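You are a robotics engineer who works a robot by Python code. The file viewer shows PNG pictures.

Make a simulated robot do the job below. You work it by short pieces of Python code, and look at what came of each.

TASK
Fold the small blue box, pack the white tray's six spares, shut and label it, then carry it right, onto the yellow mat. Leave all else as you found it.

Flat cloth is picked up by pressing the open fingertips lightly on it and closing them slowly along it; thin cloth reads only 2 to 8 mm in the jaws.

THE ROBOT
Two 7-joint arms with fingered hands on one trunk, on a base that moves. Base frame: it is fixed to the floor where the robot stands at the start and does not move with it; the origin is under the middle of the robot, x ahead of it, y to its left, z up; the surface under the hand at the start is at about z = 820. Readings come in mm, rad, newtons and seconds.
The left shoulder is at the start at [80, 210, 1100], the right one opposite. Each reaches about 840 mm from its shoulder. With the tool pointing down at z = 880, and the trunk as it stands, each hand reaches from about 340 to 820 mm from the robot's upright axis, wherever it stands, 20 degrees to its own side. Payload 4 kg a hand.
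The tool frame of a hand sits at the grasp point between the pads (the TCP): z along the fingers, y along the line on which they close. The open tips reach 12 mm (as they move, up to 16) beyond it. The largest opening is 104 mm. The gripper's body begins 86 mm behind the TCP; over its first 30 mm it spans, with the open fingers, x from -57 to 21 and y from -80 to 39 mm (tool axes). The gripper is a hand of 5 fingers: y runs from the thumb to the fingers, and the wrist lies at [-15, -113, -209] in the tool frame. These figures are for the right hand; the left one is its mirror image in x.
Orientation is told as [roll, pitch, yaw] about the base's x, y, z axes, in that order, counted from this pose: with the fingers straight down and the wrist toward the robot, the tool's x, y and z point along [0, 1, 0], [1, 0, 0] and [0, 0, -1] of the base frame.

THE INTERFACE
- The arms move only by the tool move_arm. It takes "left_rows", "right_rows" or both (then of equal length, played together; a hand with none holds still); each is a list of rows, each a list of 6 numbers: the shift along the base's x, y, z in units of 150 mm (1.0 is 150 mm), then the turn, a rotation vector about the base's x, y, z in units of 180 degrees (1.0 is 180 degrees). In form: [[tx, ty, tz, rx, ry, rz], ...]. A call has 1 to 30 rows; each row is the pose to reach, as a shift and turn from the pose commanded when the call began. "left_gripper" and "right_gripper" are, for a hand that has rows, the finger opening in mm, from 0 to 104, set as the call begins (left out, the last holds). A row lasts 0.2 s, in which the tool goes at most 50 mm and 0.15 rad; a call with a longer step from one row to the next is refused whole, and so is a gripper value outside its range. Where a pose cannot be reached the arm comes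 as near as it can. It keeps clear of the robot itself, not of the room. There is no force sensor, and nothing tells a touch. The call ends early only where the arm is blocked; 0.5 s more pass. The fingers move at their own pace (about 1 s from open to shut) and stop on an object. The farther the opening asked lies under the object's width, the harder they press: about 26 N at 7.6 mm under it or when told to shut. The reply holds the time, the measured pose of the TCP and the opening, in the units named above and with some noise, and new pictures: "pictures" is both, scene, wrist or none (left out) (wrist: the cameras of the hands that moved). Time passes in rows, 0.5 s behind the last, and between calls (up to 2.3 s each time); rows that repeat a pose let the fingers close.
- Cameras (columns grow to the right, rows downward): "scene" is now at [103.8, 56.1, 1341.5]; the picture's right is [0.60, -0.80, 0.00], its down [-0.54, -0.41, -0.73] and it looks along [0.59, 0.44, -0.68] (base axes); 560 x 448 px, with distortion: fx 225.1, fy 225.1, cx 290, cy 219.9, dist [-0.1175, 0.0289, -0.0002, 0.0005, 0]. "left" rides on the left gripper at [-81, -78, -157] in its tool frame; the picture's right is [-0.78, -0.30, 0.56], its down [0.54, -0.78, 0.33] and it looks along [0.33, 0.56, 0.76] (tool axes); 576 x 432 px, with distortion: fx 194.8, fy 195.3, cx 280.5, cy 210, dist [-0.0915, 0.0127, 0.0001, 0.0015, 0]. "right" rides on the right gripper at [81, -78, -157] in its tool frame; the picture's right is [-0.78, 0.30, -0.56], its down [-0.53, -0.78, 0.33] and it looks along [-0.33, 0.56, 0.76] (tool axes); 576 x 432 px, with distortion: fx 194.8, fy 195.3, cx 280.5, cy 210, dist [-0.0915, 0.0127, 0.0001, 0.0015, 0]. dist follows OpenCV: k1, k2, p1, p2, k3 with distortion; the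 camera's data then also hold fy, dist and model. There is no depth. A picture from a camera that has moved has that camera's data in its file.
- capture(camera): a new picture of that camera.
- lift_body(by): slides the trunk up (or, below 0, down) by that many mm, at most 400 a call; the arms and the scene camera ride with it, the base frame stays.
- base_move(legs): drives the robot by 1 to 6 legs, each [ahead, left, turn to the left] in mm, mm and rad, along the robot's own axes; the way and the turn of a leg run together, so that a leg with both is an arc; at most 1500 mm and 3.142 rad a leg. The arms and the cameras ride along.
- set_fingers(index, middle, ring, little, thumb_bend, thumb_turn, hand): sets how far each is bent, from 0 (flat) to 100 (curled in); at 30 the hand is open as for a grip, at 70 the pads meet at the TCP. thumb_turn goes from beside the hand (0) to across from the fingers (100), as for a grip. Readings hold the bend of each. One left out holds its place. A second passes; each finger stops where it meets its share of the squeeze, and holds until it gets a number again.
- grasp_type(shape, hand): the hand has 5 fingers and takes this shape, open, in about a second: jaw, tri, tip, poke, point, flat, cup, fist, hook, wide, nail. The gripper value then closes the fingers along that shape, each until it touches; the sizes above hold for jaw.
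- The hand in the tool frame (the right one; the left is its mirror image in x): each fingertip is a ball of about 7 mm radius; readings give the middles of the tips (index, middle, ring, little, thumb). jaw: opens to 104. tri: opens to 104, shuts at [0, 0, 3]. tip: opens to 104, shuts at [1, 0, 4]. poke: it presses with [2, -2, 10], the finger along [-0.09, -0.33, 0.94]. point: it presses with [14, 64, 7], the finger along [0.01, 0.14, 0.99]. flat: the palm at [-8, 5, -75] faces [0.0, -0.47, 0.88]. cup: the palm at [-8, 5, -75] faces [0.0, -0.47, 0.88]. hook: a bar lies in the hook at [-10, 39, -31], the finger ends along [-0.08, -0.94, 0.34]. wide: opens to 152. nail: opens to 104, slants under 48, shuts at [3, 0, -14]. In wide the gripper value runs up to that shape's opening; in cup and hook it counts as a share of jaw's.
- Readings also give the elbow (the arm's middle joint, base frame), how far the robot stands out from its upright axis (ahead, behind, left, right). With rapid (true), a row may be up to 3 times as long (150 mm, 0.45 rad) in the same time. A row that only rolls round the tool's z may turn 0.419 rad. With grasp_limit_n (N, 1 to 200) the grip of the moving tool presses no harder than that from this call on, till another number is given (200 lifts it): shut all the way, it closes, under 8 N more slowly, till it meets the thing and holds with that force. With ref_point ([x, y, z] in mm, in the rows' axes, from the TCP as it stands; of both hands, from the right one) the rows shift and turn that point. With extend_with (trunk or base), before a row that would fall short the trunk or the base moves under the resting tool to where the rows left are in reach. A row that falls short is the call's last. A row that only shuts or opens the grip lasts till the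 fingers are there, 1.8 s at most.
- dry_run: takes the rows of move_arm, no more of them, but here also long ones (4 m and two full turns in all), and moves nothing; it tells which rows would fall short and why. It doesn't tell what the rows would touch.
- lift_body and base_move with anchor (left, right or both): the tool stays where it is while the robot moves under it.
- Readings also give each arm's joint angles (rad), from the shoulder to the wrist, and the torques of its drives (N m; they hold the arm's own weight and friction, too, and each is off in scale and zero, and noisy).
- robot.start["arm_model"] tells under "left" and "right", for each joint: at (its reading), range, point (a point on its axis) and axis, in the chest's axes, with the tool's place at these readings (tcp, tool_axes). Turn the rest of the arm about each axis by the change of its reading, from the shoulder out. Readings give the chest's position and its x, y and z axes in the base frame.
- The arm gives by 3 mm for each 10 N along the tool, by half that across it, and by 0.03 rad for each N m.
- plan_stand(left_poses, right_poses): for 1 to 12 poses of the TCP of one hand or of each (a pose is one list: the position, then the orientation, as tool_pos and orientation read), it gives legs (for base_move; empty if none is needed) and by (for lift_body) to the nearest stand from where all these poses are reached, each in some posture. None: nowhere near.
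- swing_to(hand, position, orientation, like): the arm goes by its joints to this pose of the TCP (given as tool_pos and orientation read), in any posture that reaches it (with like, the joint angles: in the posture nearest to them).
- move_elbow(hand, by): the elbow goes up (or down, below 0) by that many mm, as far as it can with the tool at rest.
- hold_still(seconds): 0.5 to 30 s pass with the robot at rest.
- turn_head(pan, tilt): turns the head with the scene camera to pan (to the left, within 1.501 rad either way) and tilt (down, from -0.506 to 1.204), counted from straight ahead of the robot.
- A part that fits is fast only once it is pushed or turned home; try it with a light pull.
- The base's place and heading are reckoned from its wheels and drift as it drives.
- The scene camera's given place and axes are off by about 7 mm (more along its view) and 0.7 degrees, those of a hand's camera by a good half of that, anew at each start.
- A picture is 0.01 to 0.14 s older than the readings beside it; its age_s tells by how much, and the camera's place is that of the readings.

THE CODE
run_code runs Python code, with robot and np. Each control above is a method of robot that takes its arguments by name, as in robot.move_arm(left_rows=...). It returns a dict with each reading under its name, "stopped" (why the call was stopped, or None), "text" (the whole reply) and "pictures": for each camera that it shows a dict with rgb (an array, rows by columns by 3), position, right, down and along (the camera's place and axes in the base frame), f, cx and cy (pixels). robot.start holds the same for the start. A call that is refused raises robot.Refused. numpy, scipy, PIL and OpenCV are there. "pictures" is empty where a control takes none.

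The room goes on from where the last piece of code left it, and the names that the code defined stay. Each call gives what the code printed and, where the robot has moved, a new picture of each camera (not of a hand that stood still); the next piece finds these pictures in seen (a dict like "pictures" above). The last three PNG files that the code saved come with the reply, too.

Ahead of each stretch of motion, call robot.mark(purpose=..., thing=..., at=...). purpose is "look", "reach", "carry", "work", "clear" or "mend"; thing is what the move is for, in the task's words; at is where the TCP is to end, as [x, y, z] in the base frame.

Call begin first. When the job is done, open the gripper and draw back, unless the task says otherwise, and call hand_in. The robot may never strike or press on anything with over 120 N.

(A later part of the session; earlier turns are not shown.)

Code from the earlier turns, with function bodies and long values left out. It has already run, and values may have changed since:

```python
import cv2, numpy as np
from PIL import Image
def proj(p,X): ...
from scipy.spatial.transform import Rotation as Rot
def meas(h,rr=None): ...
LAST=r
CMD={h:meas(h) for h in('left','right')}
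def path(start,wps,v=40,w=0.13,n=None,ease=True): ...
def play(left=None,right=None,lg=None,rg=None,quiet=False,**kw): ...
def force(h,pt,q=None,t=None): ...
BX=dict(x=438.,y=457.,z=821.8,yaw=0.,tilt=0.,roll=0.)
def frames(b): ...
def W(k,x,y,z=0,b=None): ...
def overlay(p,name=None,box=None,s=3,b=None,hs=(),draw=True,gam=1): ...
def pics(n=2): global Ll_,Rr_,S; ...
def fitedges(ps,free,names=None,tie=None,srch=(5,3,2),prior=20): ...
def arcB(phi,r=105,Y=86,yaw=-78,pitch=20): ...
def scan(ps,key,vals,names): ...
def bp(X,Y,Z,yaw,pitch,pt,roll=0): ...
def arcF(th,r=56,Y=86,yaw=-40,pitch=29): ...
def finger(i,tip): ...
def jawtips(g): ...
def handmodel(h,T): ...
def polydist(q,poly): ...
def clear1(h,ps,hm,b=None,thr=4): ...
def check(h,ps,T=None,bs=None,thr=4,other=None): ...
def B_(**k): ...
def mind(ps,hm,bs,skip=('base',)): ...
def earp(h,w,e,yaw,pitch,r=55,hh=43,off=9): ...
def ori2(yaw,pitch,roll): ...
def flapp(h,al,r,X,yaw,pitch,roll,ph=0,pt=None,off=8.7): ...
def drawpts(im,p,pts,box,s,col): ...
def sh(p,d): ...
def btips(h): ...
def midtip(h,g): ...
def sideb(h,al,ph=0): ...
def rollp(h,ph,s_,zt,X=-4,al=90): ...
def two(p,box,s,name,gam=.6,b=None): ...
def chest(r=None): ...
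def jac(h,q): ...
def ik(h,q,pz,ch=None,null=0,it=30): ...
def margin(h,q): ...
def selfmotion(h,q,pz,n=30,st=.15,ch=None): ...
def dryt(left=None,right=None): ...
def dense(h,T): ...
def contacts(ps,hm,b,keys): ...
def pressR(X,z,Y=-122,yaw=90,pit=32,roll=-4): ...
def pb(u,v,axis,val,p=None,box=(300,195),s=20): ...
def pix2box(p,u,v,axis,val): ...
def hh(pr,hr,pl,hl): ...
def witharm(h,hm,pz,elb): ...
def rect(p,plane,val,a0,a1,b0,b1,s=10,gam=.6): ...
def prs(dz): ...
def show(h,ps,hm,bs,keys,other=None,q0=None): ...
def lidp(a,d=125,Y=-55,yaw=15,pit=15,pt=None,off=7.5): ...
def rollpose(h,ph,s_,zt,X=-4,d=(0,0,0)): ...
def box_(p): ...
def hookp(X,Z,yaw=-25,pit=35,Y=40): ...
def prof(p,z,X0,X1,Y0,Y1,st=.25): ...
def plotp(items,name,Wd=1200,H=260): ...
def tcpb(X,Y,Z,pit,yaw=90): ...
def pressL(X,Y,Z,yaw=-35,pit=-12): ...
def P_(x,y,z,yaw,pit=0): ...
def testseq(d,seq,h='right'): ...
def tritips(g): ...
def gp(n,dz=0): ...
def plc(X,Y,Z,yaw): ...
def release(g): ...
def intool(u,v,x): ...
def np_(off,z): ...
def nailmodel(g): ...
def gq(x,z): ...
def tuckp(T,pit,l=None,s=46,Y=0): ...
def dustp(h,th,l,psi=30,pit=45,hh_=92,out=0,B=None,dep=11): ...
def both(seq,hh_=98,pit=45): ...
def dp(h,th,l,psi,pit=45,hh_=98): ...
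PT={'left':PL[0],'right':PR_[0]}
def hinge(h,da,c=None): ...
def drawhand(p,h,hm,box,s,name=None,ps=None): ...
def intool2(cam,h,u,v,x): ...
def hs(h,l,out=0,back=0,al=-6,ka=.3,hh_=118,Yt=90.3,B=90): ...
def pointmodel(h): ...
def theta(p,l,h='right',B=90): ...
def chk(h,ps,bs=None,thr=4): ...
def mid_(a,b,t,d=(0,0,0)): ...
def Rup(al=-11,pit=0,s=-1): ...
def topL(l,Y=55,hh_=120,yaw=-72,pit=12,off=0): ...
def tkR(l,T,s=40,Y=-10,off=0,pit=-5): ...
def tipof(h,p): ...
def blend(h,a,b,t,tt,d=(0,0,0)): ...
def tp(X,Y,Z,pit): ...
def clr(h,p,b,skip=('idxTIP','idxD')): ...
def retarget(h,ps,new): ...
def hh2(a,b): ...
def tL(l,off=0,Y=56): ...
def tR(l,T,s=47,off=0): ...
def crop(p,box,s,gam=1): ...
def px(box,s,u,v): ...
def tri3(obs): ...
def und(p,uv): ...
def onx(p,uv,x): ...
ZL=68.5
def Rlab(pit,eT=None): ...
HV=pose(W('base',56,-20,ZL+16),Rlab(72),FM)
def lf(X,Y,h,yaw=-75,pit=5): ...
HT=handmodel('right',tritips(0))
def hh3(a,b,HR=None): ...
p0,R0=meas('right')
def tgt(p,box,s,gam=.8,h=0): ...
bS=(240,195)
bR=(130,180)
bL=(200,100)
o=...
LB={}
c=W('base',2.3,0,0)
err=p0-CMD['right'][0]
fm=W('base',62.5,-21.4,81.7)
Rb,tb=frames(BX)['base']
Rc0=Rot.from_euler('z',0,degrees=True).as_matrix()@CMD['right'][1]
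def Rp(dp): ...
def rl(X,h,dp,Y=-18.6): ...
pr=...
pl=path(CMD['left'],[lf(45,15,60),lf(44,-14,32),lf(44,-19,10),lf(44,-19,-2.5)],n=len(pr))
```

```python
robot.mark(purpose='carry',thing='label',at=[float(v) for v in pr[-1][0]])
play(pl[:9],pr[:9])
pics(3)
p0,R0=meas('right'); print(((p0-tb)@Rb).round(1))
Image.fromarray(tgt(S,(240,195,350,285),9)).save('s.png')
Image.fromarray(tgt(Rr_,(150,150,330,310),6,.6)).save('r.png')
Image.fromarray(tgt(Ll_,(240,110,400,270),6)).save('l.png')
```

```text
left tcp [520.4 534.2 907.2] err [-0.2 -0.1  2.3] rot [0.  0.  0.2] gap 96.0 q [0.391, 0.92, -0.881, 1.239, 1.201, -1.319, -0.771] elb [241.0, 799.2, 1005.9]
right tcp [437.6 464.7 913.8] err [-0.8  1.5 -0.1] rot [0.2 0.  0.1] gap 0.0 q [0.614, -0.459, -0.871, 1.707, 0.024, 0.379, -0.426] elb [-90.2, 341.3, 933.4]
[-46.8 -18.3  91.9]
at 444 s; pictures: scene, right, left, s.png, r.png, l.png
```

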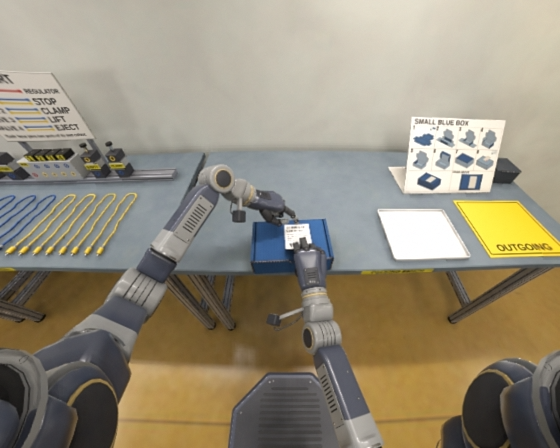

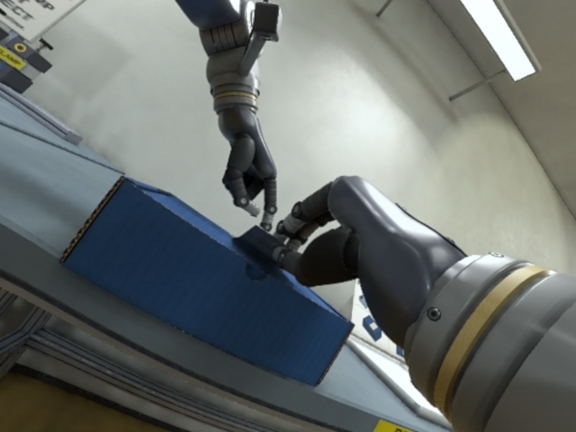

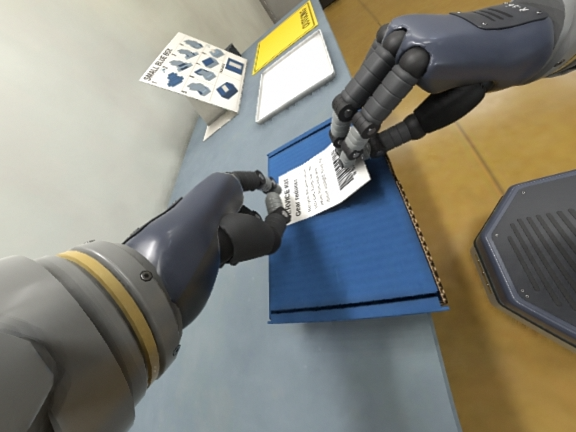

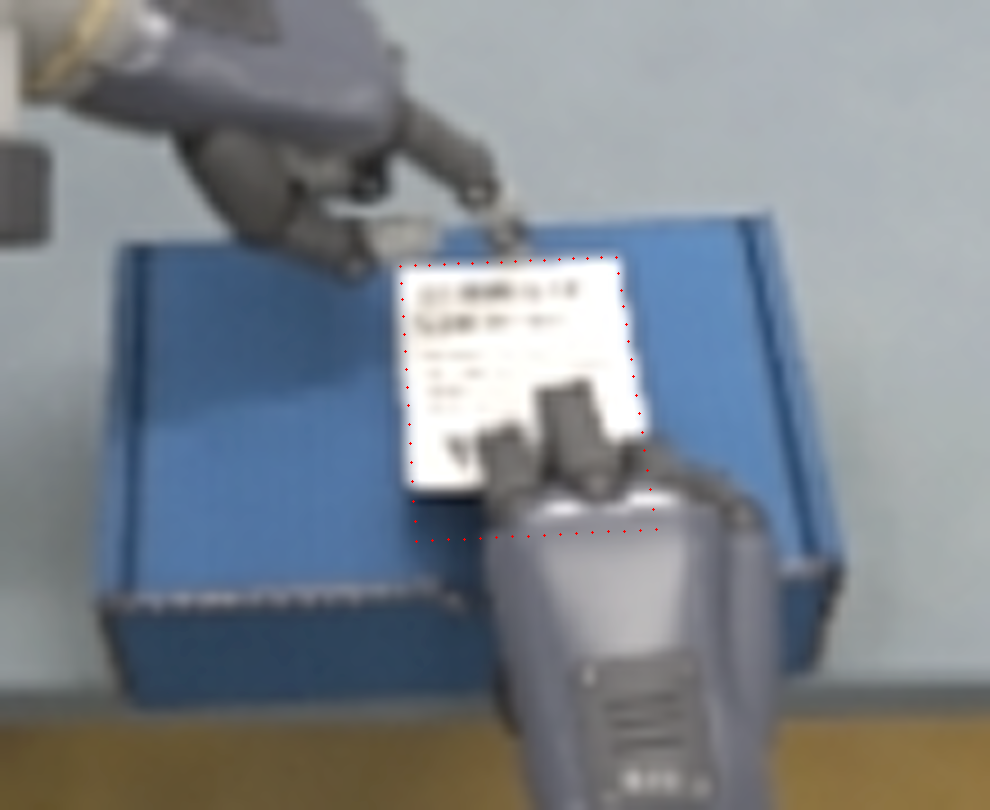

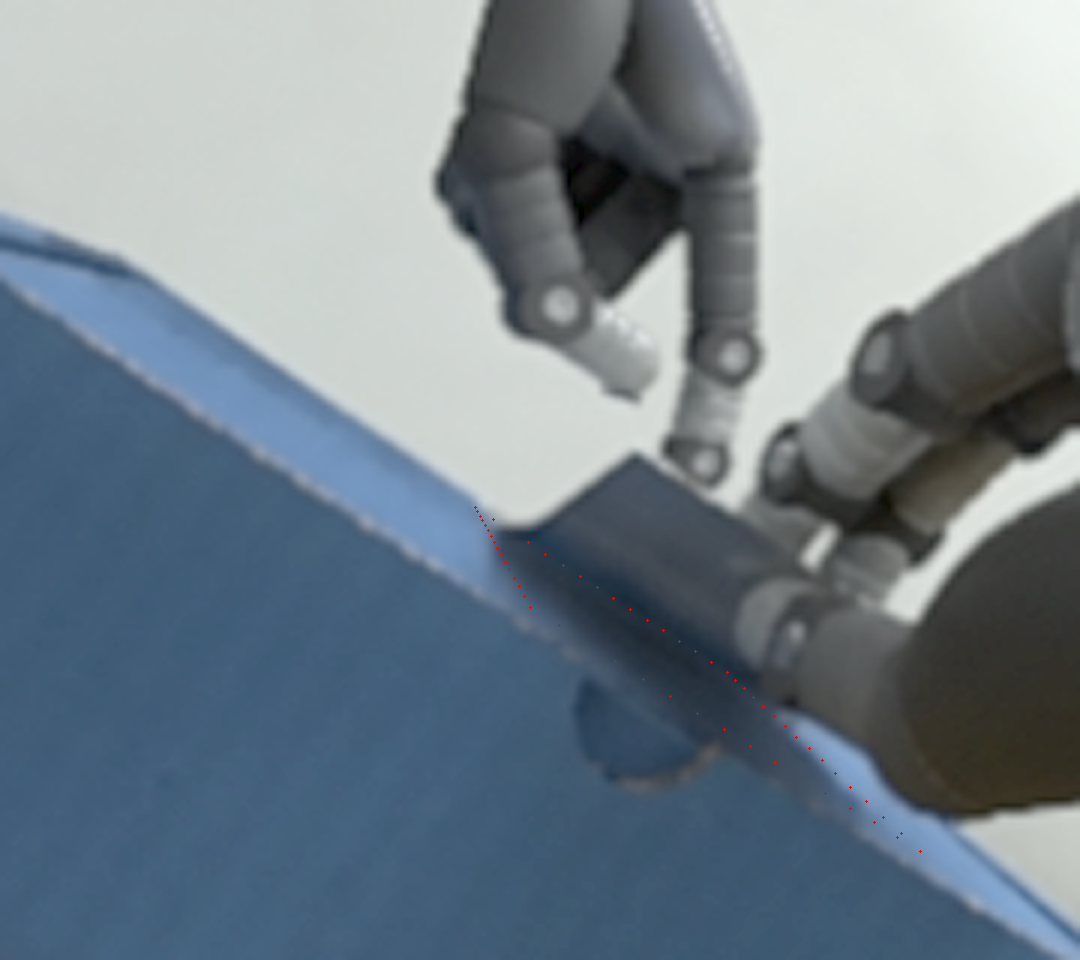

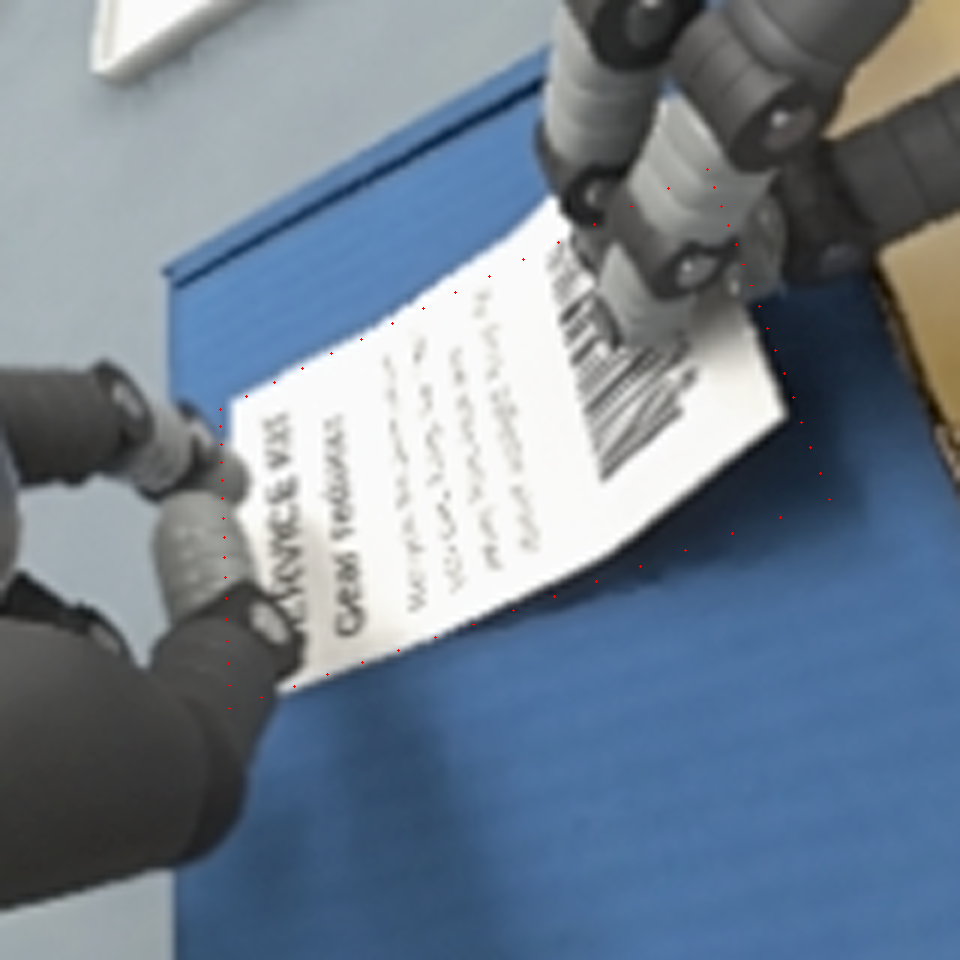

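```python
f0=force('left',PT['left'])[0]
robot.mark(purpose='work',thing='label (press on)',at=[float(v) for v in lf(42,-20,-4)[0]])
play(left=[lf(43,-20,5),lf(42,-20,-1),lf(42,-20,-4)])
print(f0,force('left',PT['left'])[0],LAST['left_fingertips'][0],btips('left')[0] if 'btips' in globals() else '')
a=CMD['right']
robot.mark(purpose='clear',thing='label',at=[float(v) for v in sh(a,Rb@np.array([-55,-10,4]))[0]])
pr=[sh(a,[0,0,1]),sh(a,[0,0,1.5])]+[sh(a,Rb@np.array(d)) for d in([-4,0,2],[-11,0,2],[-22,-1,2],[-38,-4,3],[-55,-10,4])]
play(right=pr,rg=11)
pics(3)
Image.fromarray(tgt(S,(240,195,350,285),9)).save('s.png')
Image.fromarray(tgt(Rr_,(150,150,330,310),6,.6)).save('r.png')
Image.fromarray(tgt(Ll_,(240,110,400,270),6)).save('l.png')
```

```text
left tcp [515.9 533.3 888.6] err [-2.8  0.3  0.9] rot [-0.3 -0.1  0.1] gap 96.0 q [0.394, 0.885, -0.888, 1.232, 1.187, -1.292, -0.798] elb [234.8, 800.9, 997.0]
[ 1.  -1.1 -1.6] [ 0.6 -0.6  0.7] [-13.9, 62.7, -0.3] [ 38.8 -19.   72.8]
right tcp [384.1 449.3 919.3] err [-0.1 -0.2  1.4] rot [-0.2 -0.1  0.2] gap 11.8 q [0.367, -0.611, -0.634, 1.833, -0.038, 0.449, -0.374] elb [-139.4, 327.1, 966.2]
at 448 s; pictures: scene, right, left, s.png, r.png, l.png
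```

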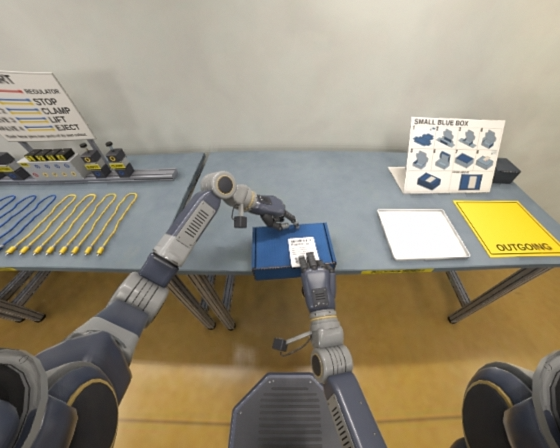

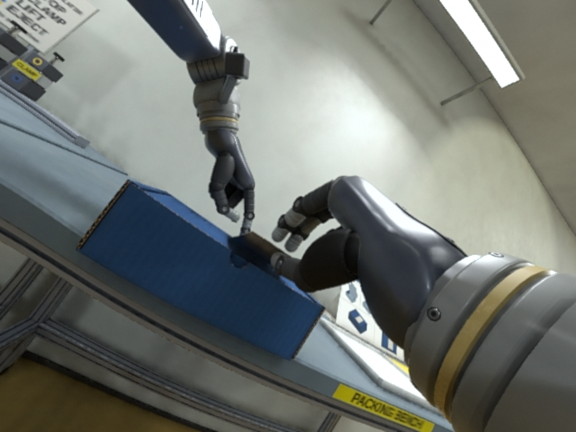

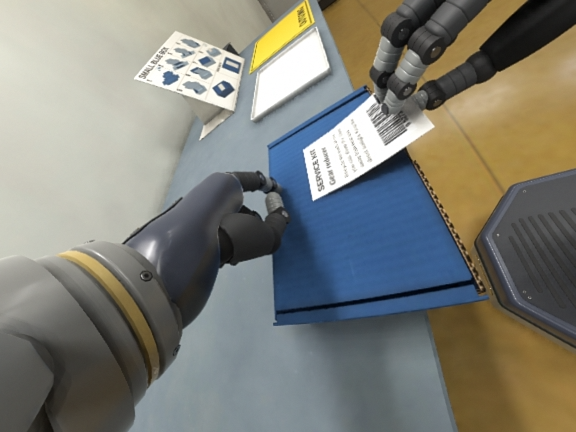

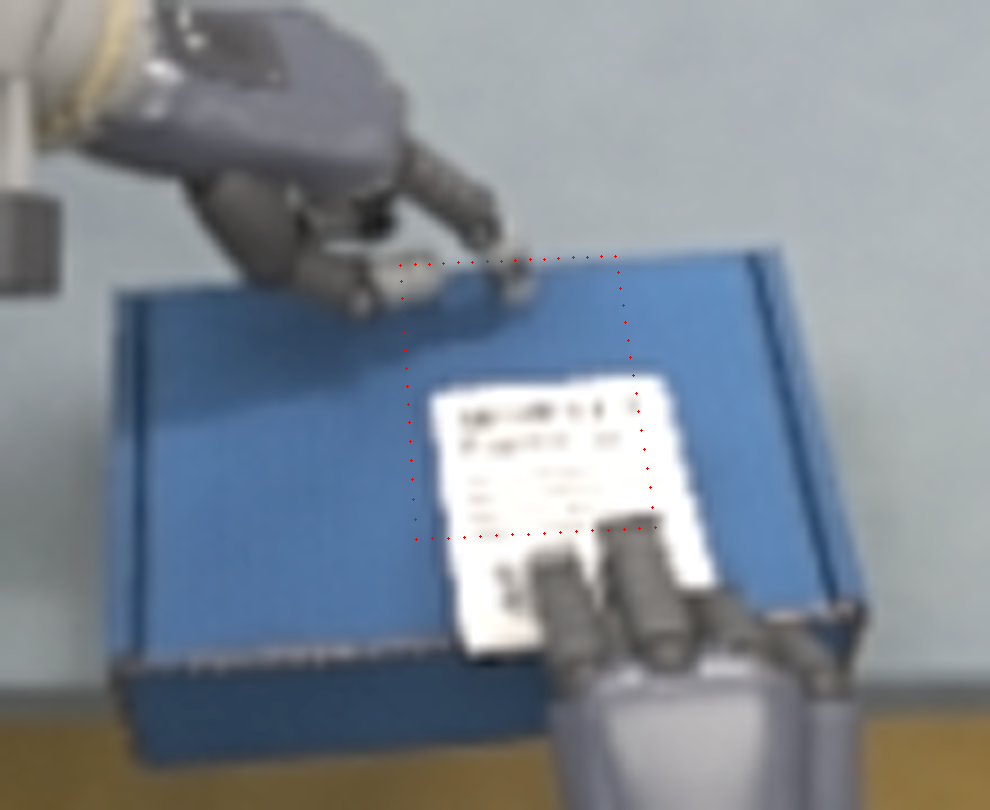

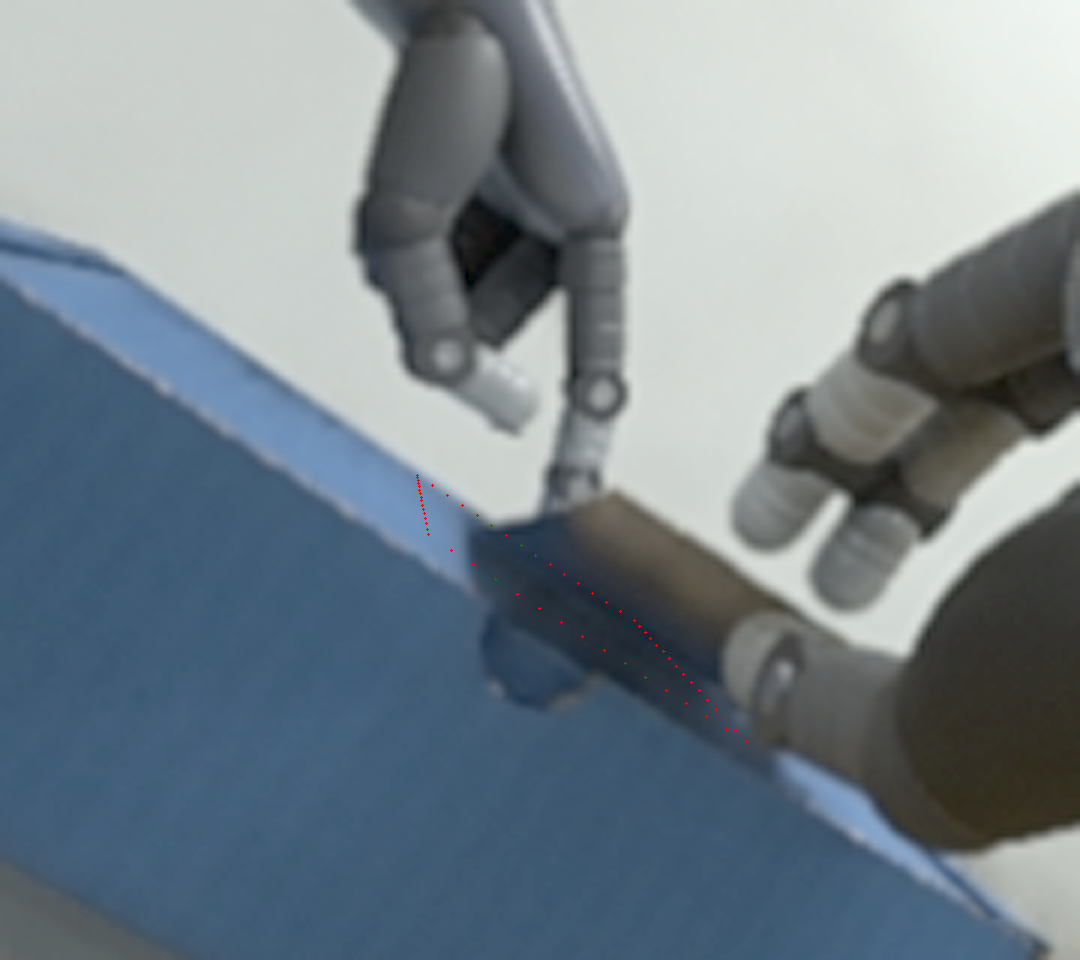

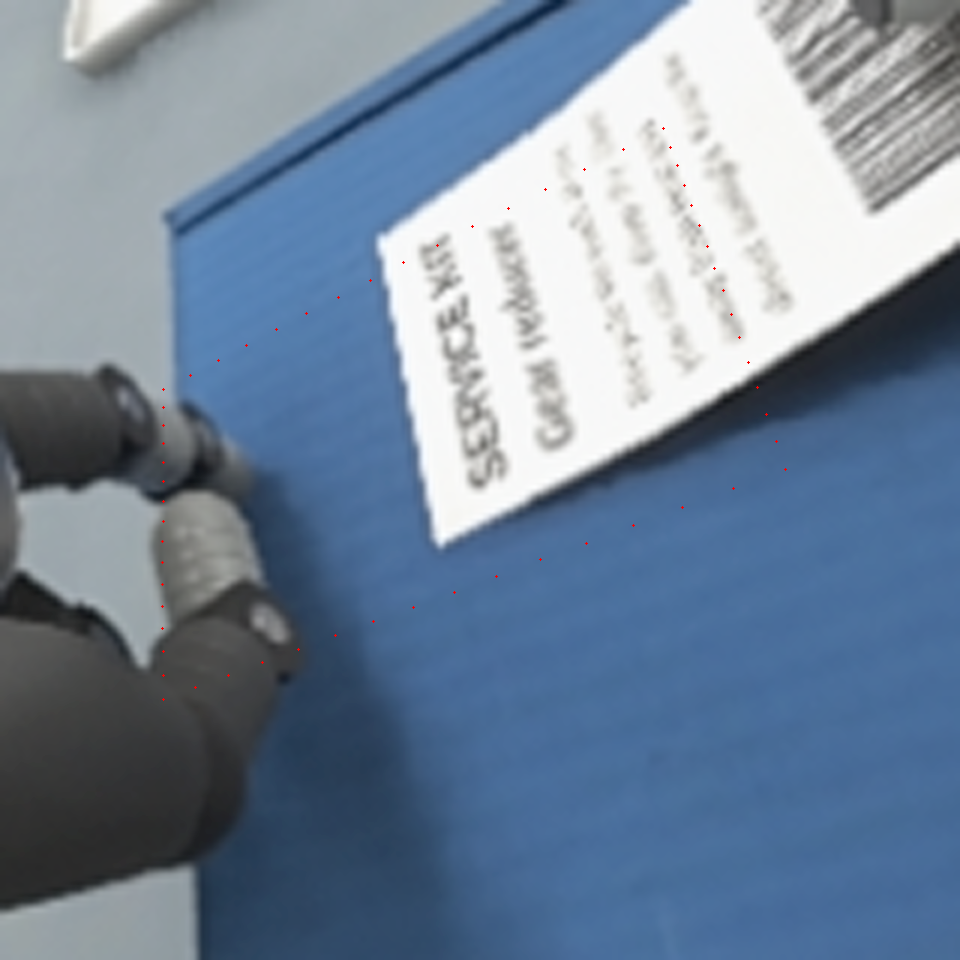

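```python
BXB=dict(BX)
BX.update(x=463.5,y=484,yaw=5)
fitedges([S,Rr_,Ll_],['x','y','yaw','lid'],names=['F','lid','oL','oR'],srch=(3,2,1.5))
Rb,tb=frames(BX)['base']; p0,R0=meas('right')
overlay(Ll_,'l.png',(340,50,470,180),8,draw=False,gam=.8,hs=('right',))
overlay(Rr_,'r.png',(215,205,325,300),10,draw=False,gam=.55,hs=('right','left'))
overlay(S,'s.png',(240,205,350,295),9,gam=.8)
print(LAST['right_fingertips'],btips('right').round(1),btips('left')[0].round(1))
print(clear1('right',(p0,R0),handmodel('right',LAST['right_fingertips']),None,20))
```

```text
{'x': 461.8, 'y': 483.8, 'yaw': 5.5, 'lid': 89.2} med 0.3 790
[[9.0, 10.8, 3.3], [-10.1, 8.7, 3.8], [-25.2, -3.8, -65.5], [-36.4, -6.0, -70.1], [-0.8, -12.1, 1.5]] [[ -73.3  -17.2  105.1]
 [ -73.1  -36.4  104.1]
 [-140.4  -52.7  124.1]
 [-145.   -64.   124.7]
 [ -84.5  -28.5   85.9]] [ 59.3 -21.   73.3]
{'F': ('thTIP', 13.1), 'lid': ('thTIP', 13.0), 'T': ('thTIP', 13.0)}
at 448 s; pictures: l.png, r.png, s.png
```

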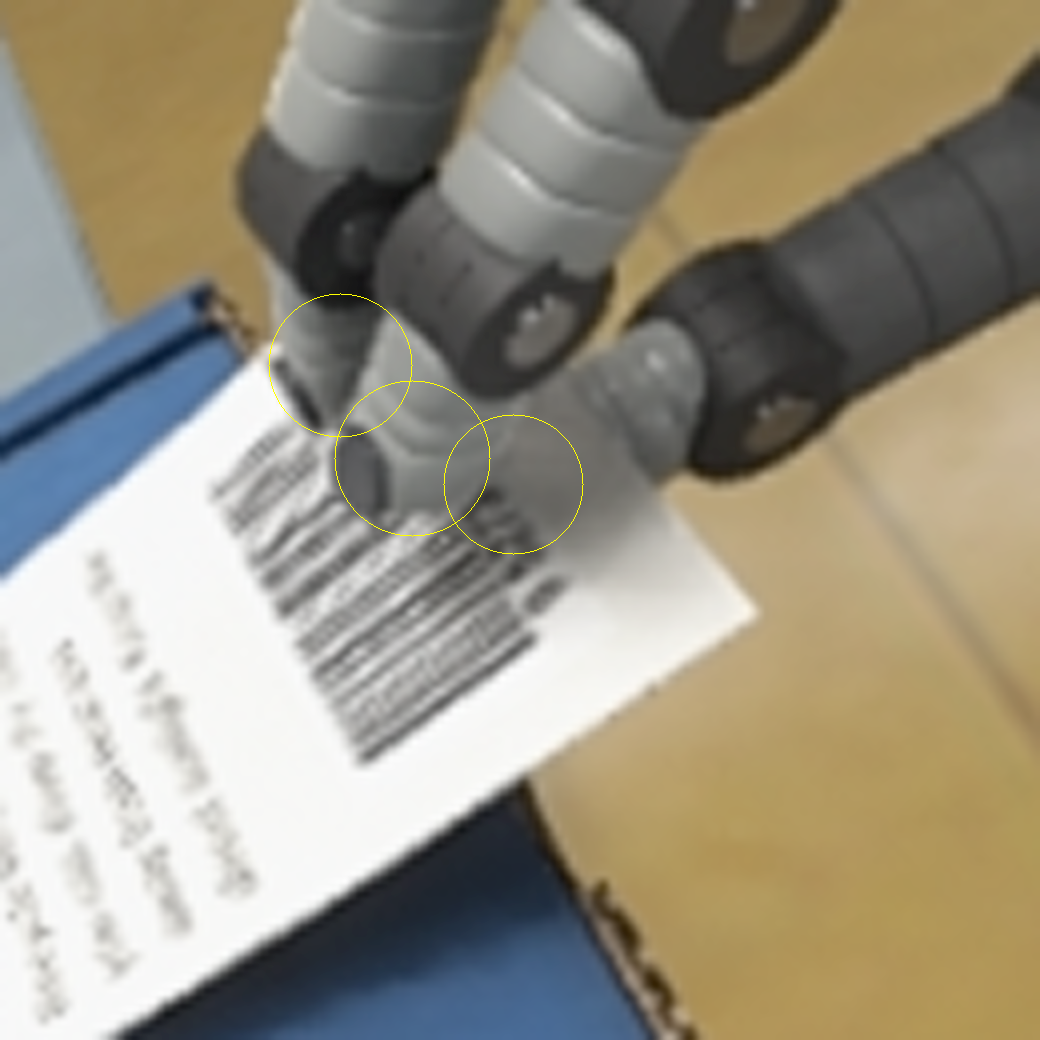

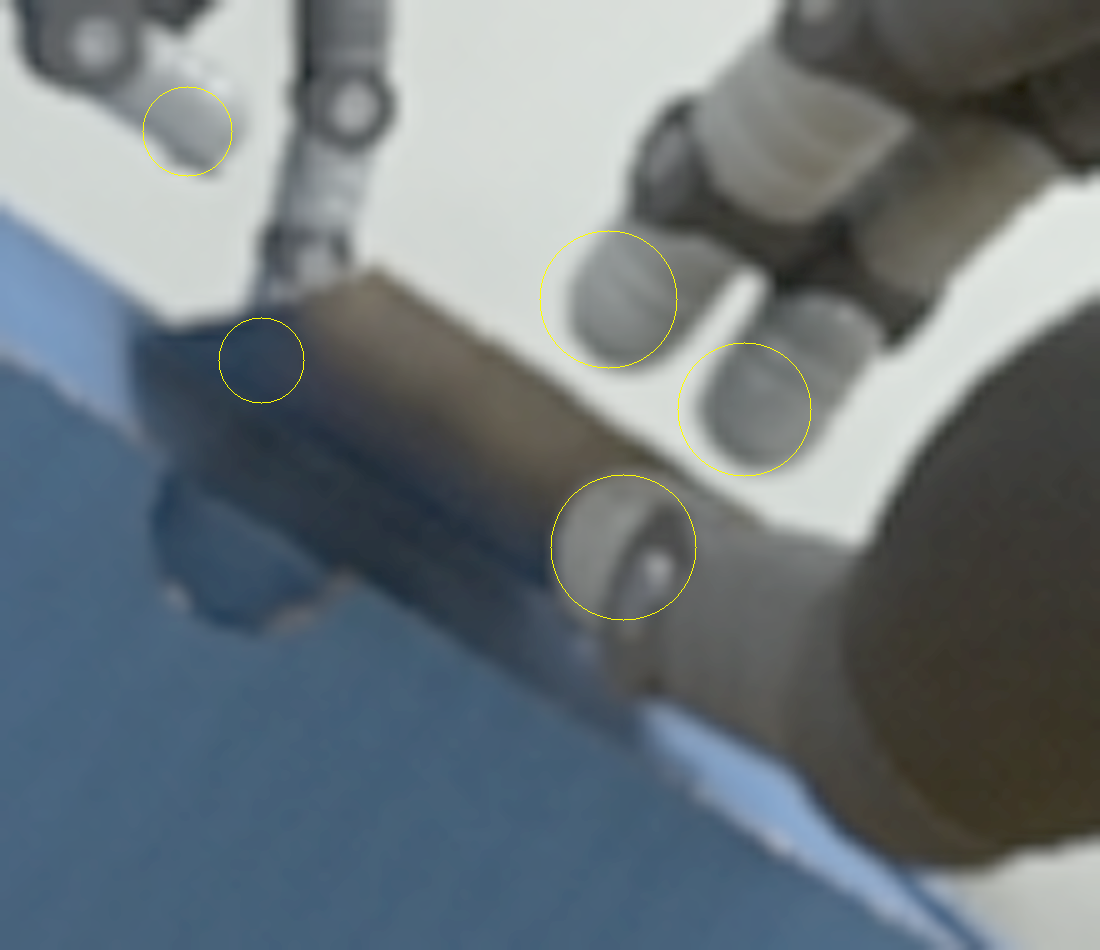

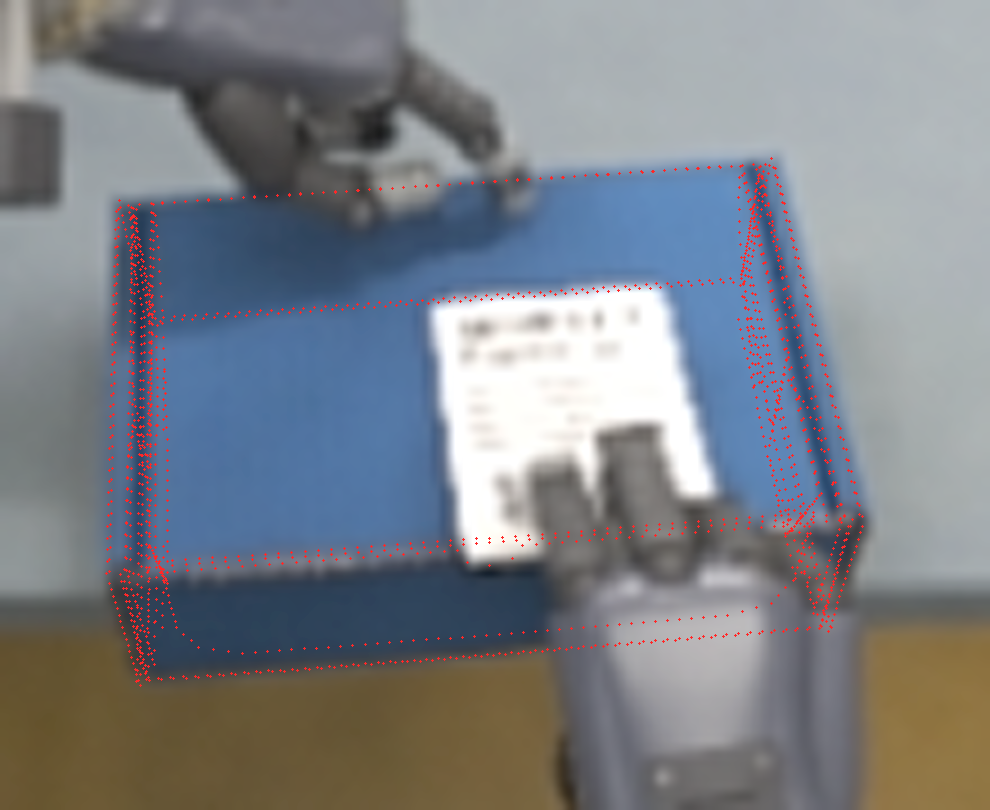

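```python
o={'nearL':[(Ll_,px((340,50),8,762,612)),(Rr_,px((215,205),10,372,260)),(S,px((240,205),9,466,568))],
'farL':[(Ll_,px((240,110),6,439,549)),(S,px((240,205),9,429,301))],
'farR':[(Ll_,px((240,110),6,376,236)),(S,px((240,205),9,662,285))]}
for k,v in o.items():
    x,e=tri3(v); LB[k]=(x-tb)@Rb; print(k,LB[k].round(1),e,'tool',((x-p0)@R0).round(1))
print(((p0-tb)@Rb).round(1))
for i in range(3):
    r=robot.capture(camera='left')
print(force('left',PT['left']),force('right',[0,0,3]))
```

```text
nearL [-92.7   9.5  94.1] [1.1, 0.7, 1.2] tool [36.9 -5.9 -9.2]
farL [17.5 11.9 73.1] [1.0, 1.0] tool [36.9 23.5 99. ]
farR [ 19.4 -66.6  70.8] [0.7, 0.7] tool [-41.4  17.2 101.4]
[-80.6 -26.9  97.4]
(array([-0.3, -2. ,  0.7]), array([ 0.05, -0.53,  0.53,  0.09, -0.01, -0.01,  0.16])) (array([-2.2,  0.9,  2.6]), array([-0.15,  0.32,  0.14, -0.99, -0.11,  0.21, -0.16]))
at 448 s; pictures: none, as the robot has not moved
```

```python
x,e=tri3([(Ll_,px((340,50),8,778,417)),(Rr_,px((215,205),10,655,566))]); print('IP side',((x-tb)@Rb).round(1),e,((x-p0)@R0).round(1))
d=(x-Ll_['position'])@Ll_['along']; print('ring radius',(70/8)/Ll_['f']*d)
overlay(Ll_,'l.png',(380,20,560,150),6,draw=False,gam=.7)
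Image.fromarray(rect(Ll_,'Y',-24,-200,0,40,160,5)).save('a.png') if isinstance(rect(Ll_,'Y',-24,-200,0,40,160,5),np.ndarray) else None
```

```text
IP side [-107.1  -21.    86.2] [0.9, 0.9] [  7.4 -21.2 -18.8]
ring radius 6.260819656667344
at 448 s; pictures: l.png, a.png
```

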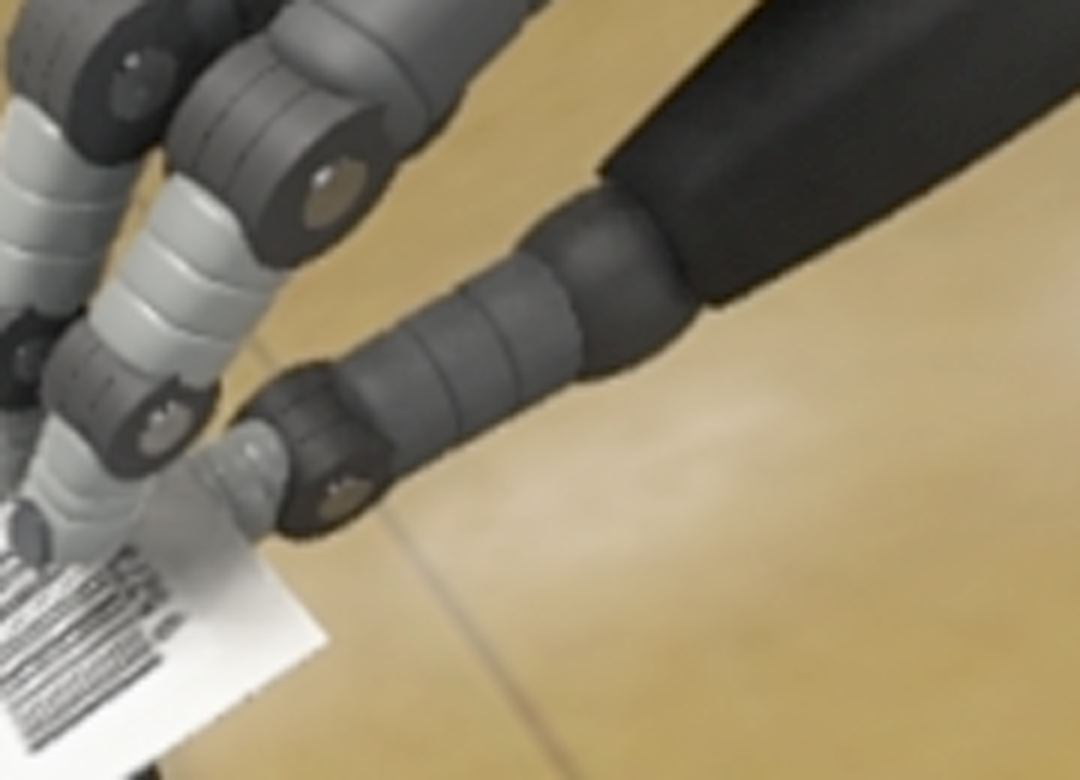

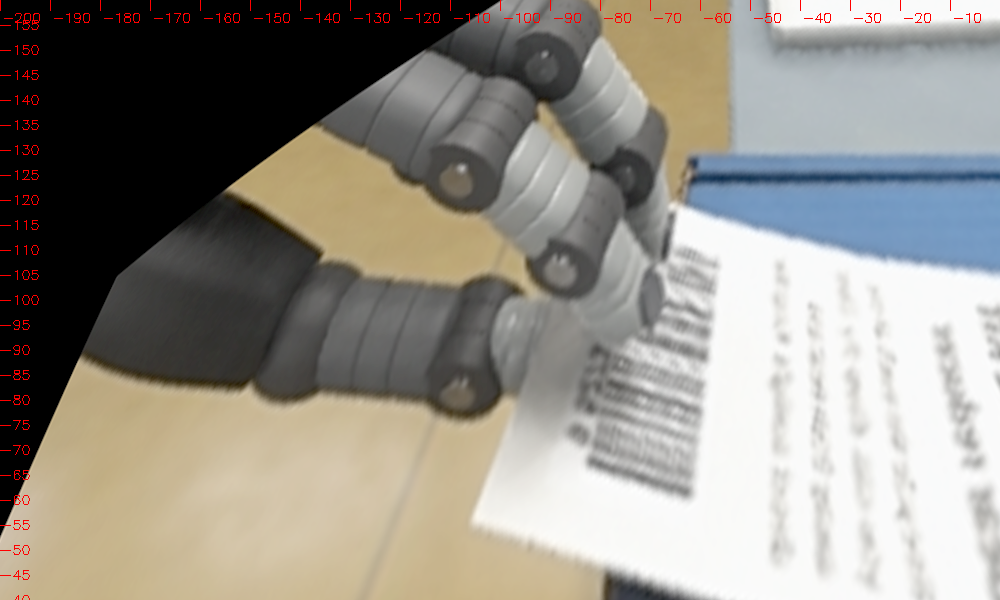

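```python
BX.update(x=462.8,lid=90.5); Rb,tb=frames(BX)['base']
a=CMD['right']; l0=CMD['left']
Rc0=Rot.from_euler('z',-1.0,degrees=True).as_matrix()@a[1]      # pitch 64
def Rp(pit): return Rot.from_rotvec(Rb[:,1]*np.radians(64-pit)).as_matrix()@Rc0
def rl(X,h,pit,Y=-19): return (W('base',X,Y,ZL+h),Rp(pit))
robot.mark(purpose='mend',thing='label',at=[float(v) for v in rl(-29,69,73)[0]])
play(right=[a],rg=0,grasp_limit_n=8)
print(LAST['right_fingertips'])
pr=path(a,[rl(-70,48,69,-25),rl(-50,64,72,-21),rl(-29,69,73)],v=14)
pl=path(l0,[sh(l0,[0,2,14]),lf(46,6,40)],n=len(pr))
print(dryt(pl,pr),[hh3(x,y) for x,y in zip(pl,pr)])
play(pl,pr)
pics(3)
p0,R0=meas('right'); print(((p0-tb)@Rb).round(1))
Image.fromarray(tgt(S,(240,195,350,285),9)).save('s.png')
Image.fromarray(tgt(Rr_,(130,180,330,360),5)).save('r.png')
Image.fromarray(tgt(Ll_,(220,80,420,280),5)).save('l.png')
```

```text
right tcp [384.1 449.5 919.3] err [-0.1  0.   1.4] rot [-0.2 -0.1  0.1] gap 2.0 q [0.367, -0.611, -0.635, 1.833, -0.038, 0.447, -0.374] elb [-138.1, 329.9, 959.7]
[[7.4, 5.2, 2.3], [-8.3, 1.2, 2.7], [-25.0, -7.2, -60.4], [-35.9, -7.8, -64.3], [-0.6, -9.1, 2.0]]
every row is in reach [110.0, 104.0, 94.0, 81.0, 69.0, 58.0]
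left tcp [498.1 558.9 932.7] err [-0.5  1.   1. ] rot [-0.1 -0.  -0.1] gap 0.0 q [0.492, 0.906, -0.885, 1.388, 1.203, -1.396, -0.702] elb [226.8, 820.9, 1002.3]
right tcp [435.4 463.1 960.2] err [-0.3  1.   0.8] rot [-0.3  0.2 -0.1] gap 0.0 q [0.595, -0.442, -0.894, 1.73, 0.03, 0.503, -0.454] elb [-84.0, 339.4, 934.6]
[-29.2 -18.  138.3]
at 451 s; pictures: scene, right, left, s.png, r.png, l.png
```

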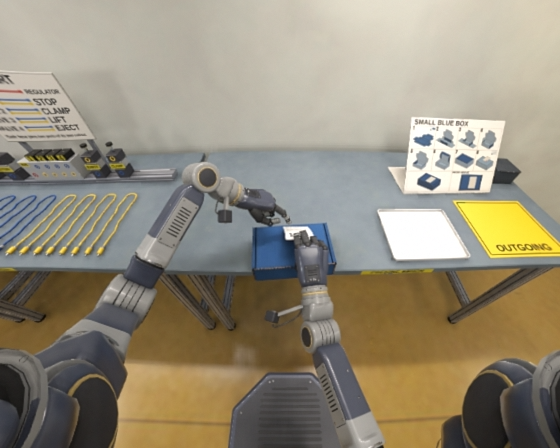

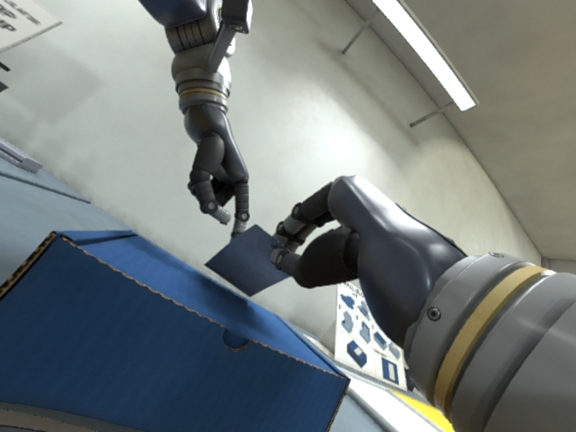

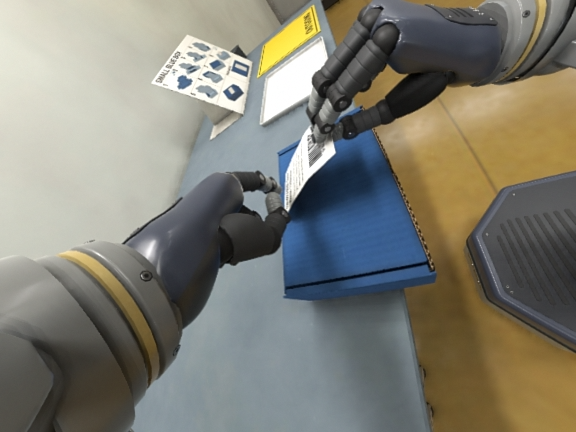

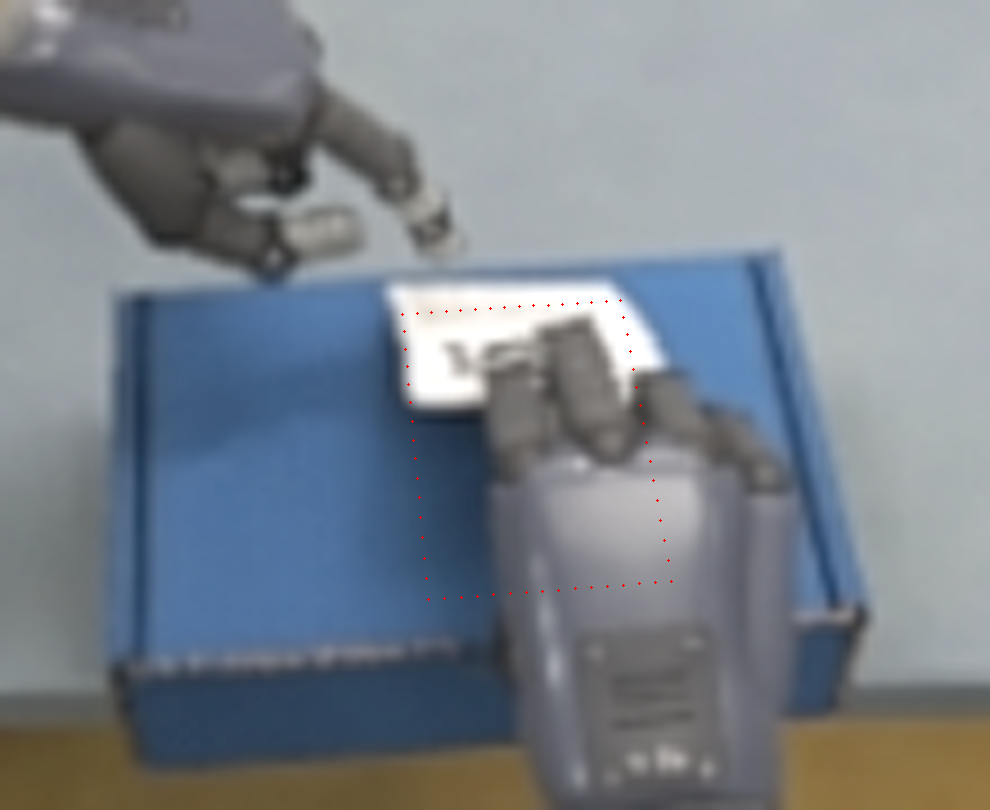

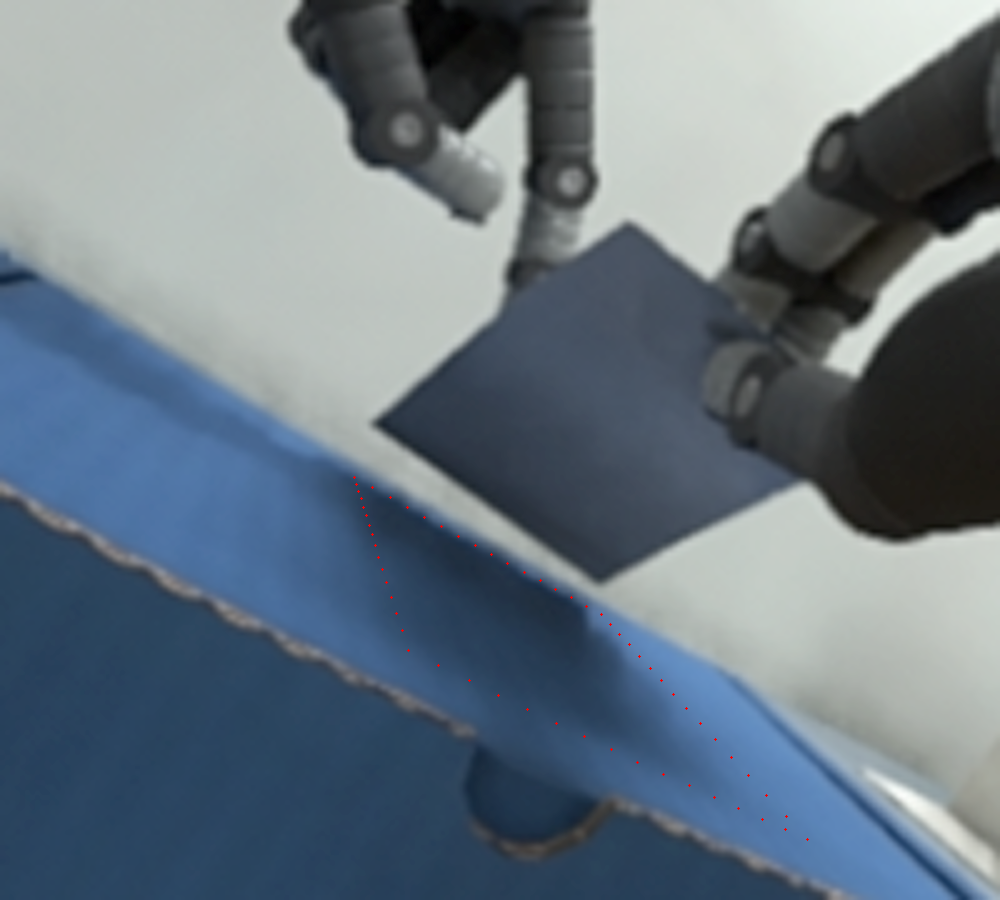

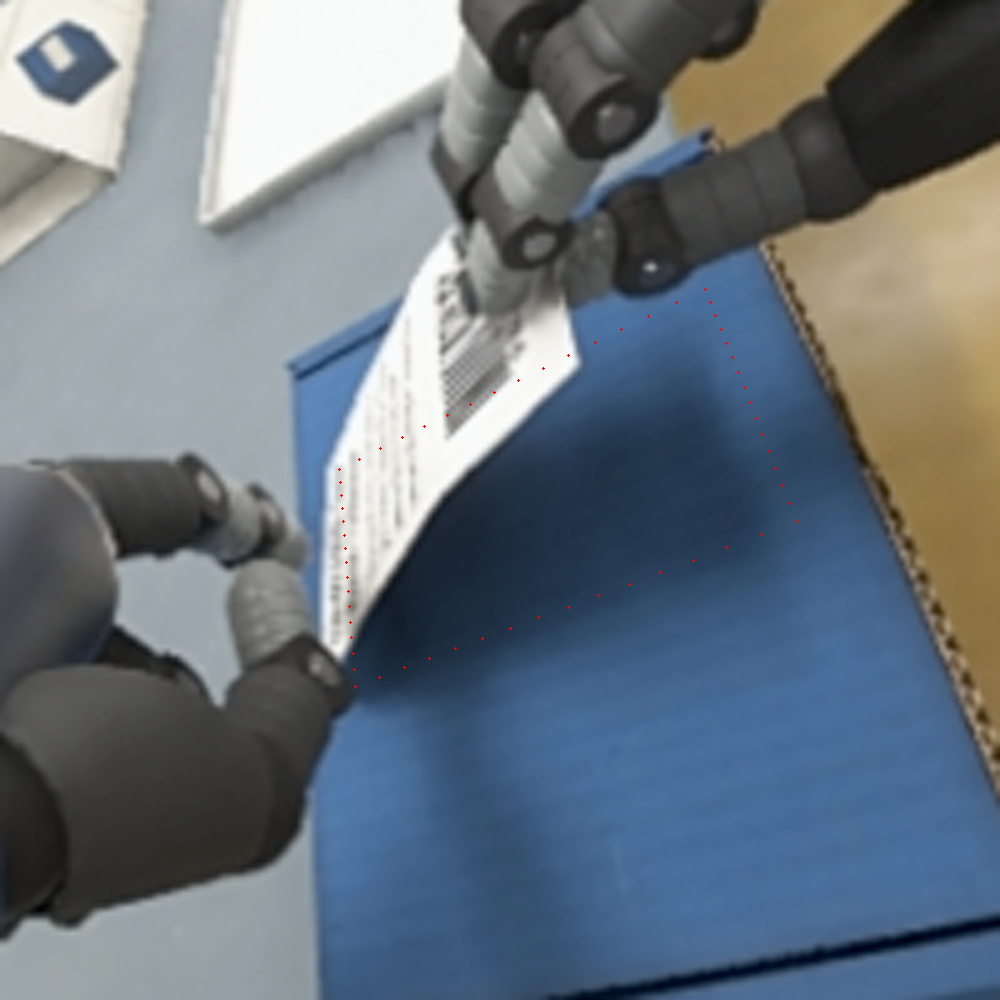

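```python
bS=(240,195);bR=(130,180);bL=(220,80)
o={'farL':[(Rr_,px(bR,5,372,424)),(S,px(bS,9,384,283))],
'farR':[(Rr_,px(bR,5,601,584)),(S,px(bS,9,613,282)),(Ll_,px(bL,5,325,470))],
'nearL':[(Rr_,px(bR,5,629,220)),(S,px(bS,9,408,409)),(Ll_,px(bL,5,582,366))],
'boxBL':[(S,px(bS,9,115,294)),(Ll_,(283.3,296.6))],
'boxBR':[(S,px(bS,9,779,248)),(Ll_,px(bL,5,286,364))],
'boxFL':[(S,px(bS,9,108,671)),(Ll_,(437,273)),(Rr_,(53.5,231))],
'boxFR':[(S,px(bS,9,868,604)),(Rr_,(350.5,378.5)),(Ll_,px(bL,5,708,126))]}
for k,v in o.items():
    x,e=tri3(v); LB[k]=(x-tb)@Rb; print(k,LB[k].round(1),e,'tool',((x-p0)@R0).round(1))
print(LAST['right_fingertips'])
```

```text
farL [59.8 22.5 81.1] [1.3, 1.3] tool [ 43.6 -25.7 101.4]
farR [ 58.1 -54.7  74.9] [0.4, 0.9, 0.9] tool [-33.1 -36.4 102.9]
nearL [-37.8  20.4 141. ] [1.2, 1.4, 0.6] tool [38.2  2.2 -9.6]
boxBL [ 70.7 116.7  72.2] [0.3, 0.3] tool [138.1 -25.7 113. ]
boxBR [  74.9 -117.6   68.1] [0.3, 0.3] tool [-95.6 -41.4 121.9]
boxFL [-76.1 116.1  69. ] [0.7, 1.0, 0.9] tool [137.9 -72.5 -26.3]
boxFR [ -74.3 -117.2   68.9] [2.0, 1.2, 1.0] tool [-95.  -85.1 -20.9]
[[8.0, 3.7, 2.6], [-7.8, 1.4, 3.7], [-24.2, -4.8, -65.7], [-37.5, -5.6, -71.3], [-0.6, -9.1, 2.0]]
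at 451 s; pictures: none, as the robot has not moved
```

```python
Rc0=Rb@Rot.from_euler('ZX',[1.8,-4.6],degrees=True).as_matrix()@Rb.T@CMD['right'][1]   # pitch 73
def Rp(pit): return Rot.from_rotvec(Rb[:,1]*np.radians(73-pit)).as_matrix()@Rc0
def rl(X,h,pit,Y=-21.2): return (W('base',X,Y,ZL+h),Rp(pit))
pr=[mid_(CMD['right'],rl(-32,64,73),.6),rl(-32,62,73),rl(-35,54,72),rl(-38.5,45,70.5),rl(-41.5,37,68.5),rl(-44,30,66.5),rl(-45.3,26,65),rl(-45.8,24.5,64)]
pl=path(CMD['left'],[lf(42,-12,30),lf(39,-20,14)],n=8)+[lf(39,-20,5),lf(39,-20,-1),lf(39,-20,-5),lf(39,-20,-7)]
print(dryt(pl,pr),[hh3(x,y) for x,y in zip(pl,pr+pr[-1:]*4)])
robot.mark(purpose='mend',thing='label (lay and press on)',at=[float(v) for v in pr[-1][0]])
play(pl,pr)
pics(3)
p0,R0=meas('right'); print(((p0-tb)@Rb).round(1),force('left',PT['left']),LAST['left_fingertips'][0],btips('left')[0].round(1))
Image.fromarray(tgt(S,(240,195,350,285),9)).save('s.png')
Image.fromarray(tgt(Rr_,(150,150,330,310),6,.6)).save('r.png')
Image.fromarray(tgt(Ll_,(240,110,400,270),6)).save('l.png')
```

```text
every row is in reach [58.0, 57.0, 56.0, 57.0, 58.0, 59.0, 59.0, 57.0, 56.0, 55.0, 55.0, 55.0]
left tcp [491.9 530.8 887.5] err [-2.2 -0.6  2.8] rot [-0.8 -0.2 -0. ] gap 0.0 q [0.45, 0.81, -0.92, 1.363, 1.134, -1.292, -0.728] elb [215.0, 803.9, 983.2]
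right tcp [418.2 460.1 915.9] err [-1.   1.8  1. ] rot [-0.2 -0.  -0.2] gap 0.0 q [0.469, -0.487, -0.74, 1.759, -0.042, 0.38, -0.419] elb [-102.4, 328.9, 942.3]
[-46.6 -19.3  94. ] (array([0.9, 0.2, 4.7]), array([-0.24,  0.02,  0.17,  0.26, -0.08, -0.05,  0.18])) [-13.3, 63.9, -0.5] [ 37.  -20.8  72.6]
at 454 s; pictures: scene, right, left, s.png, r.png, l.png
```

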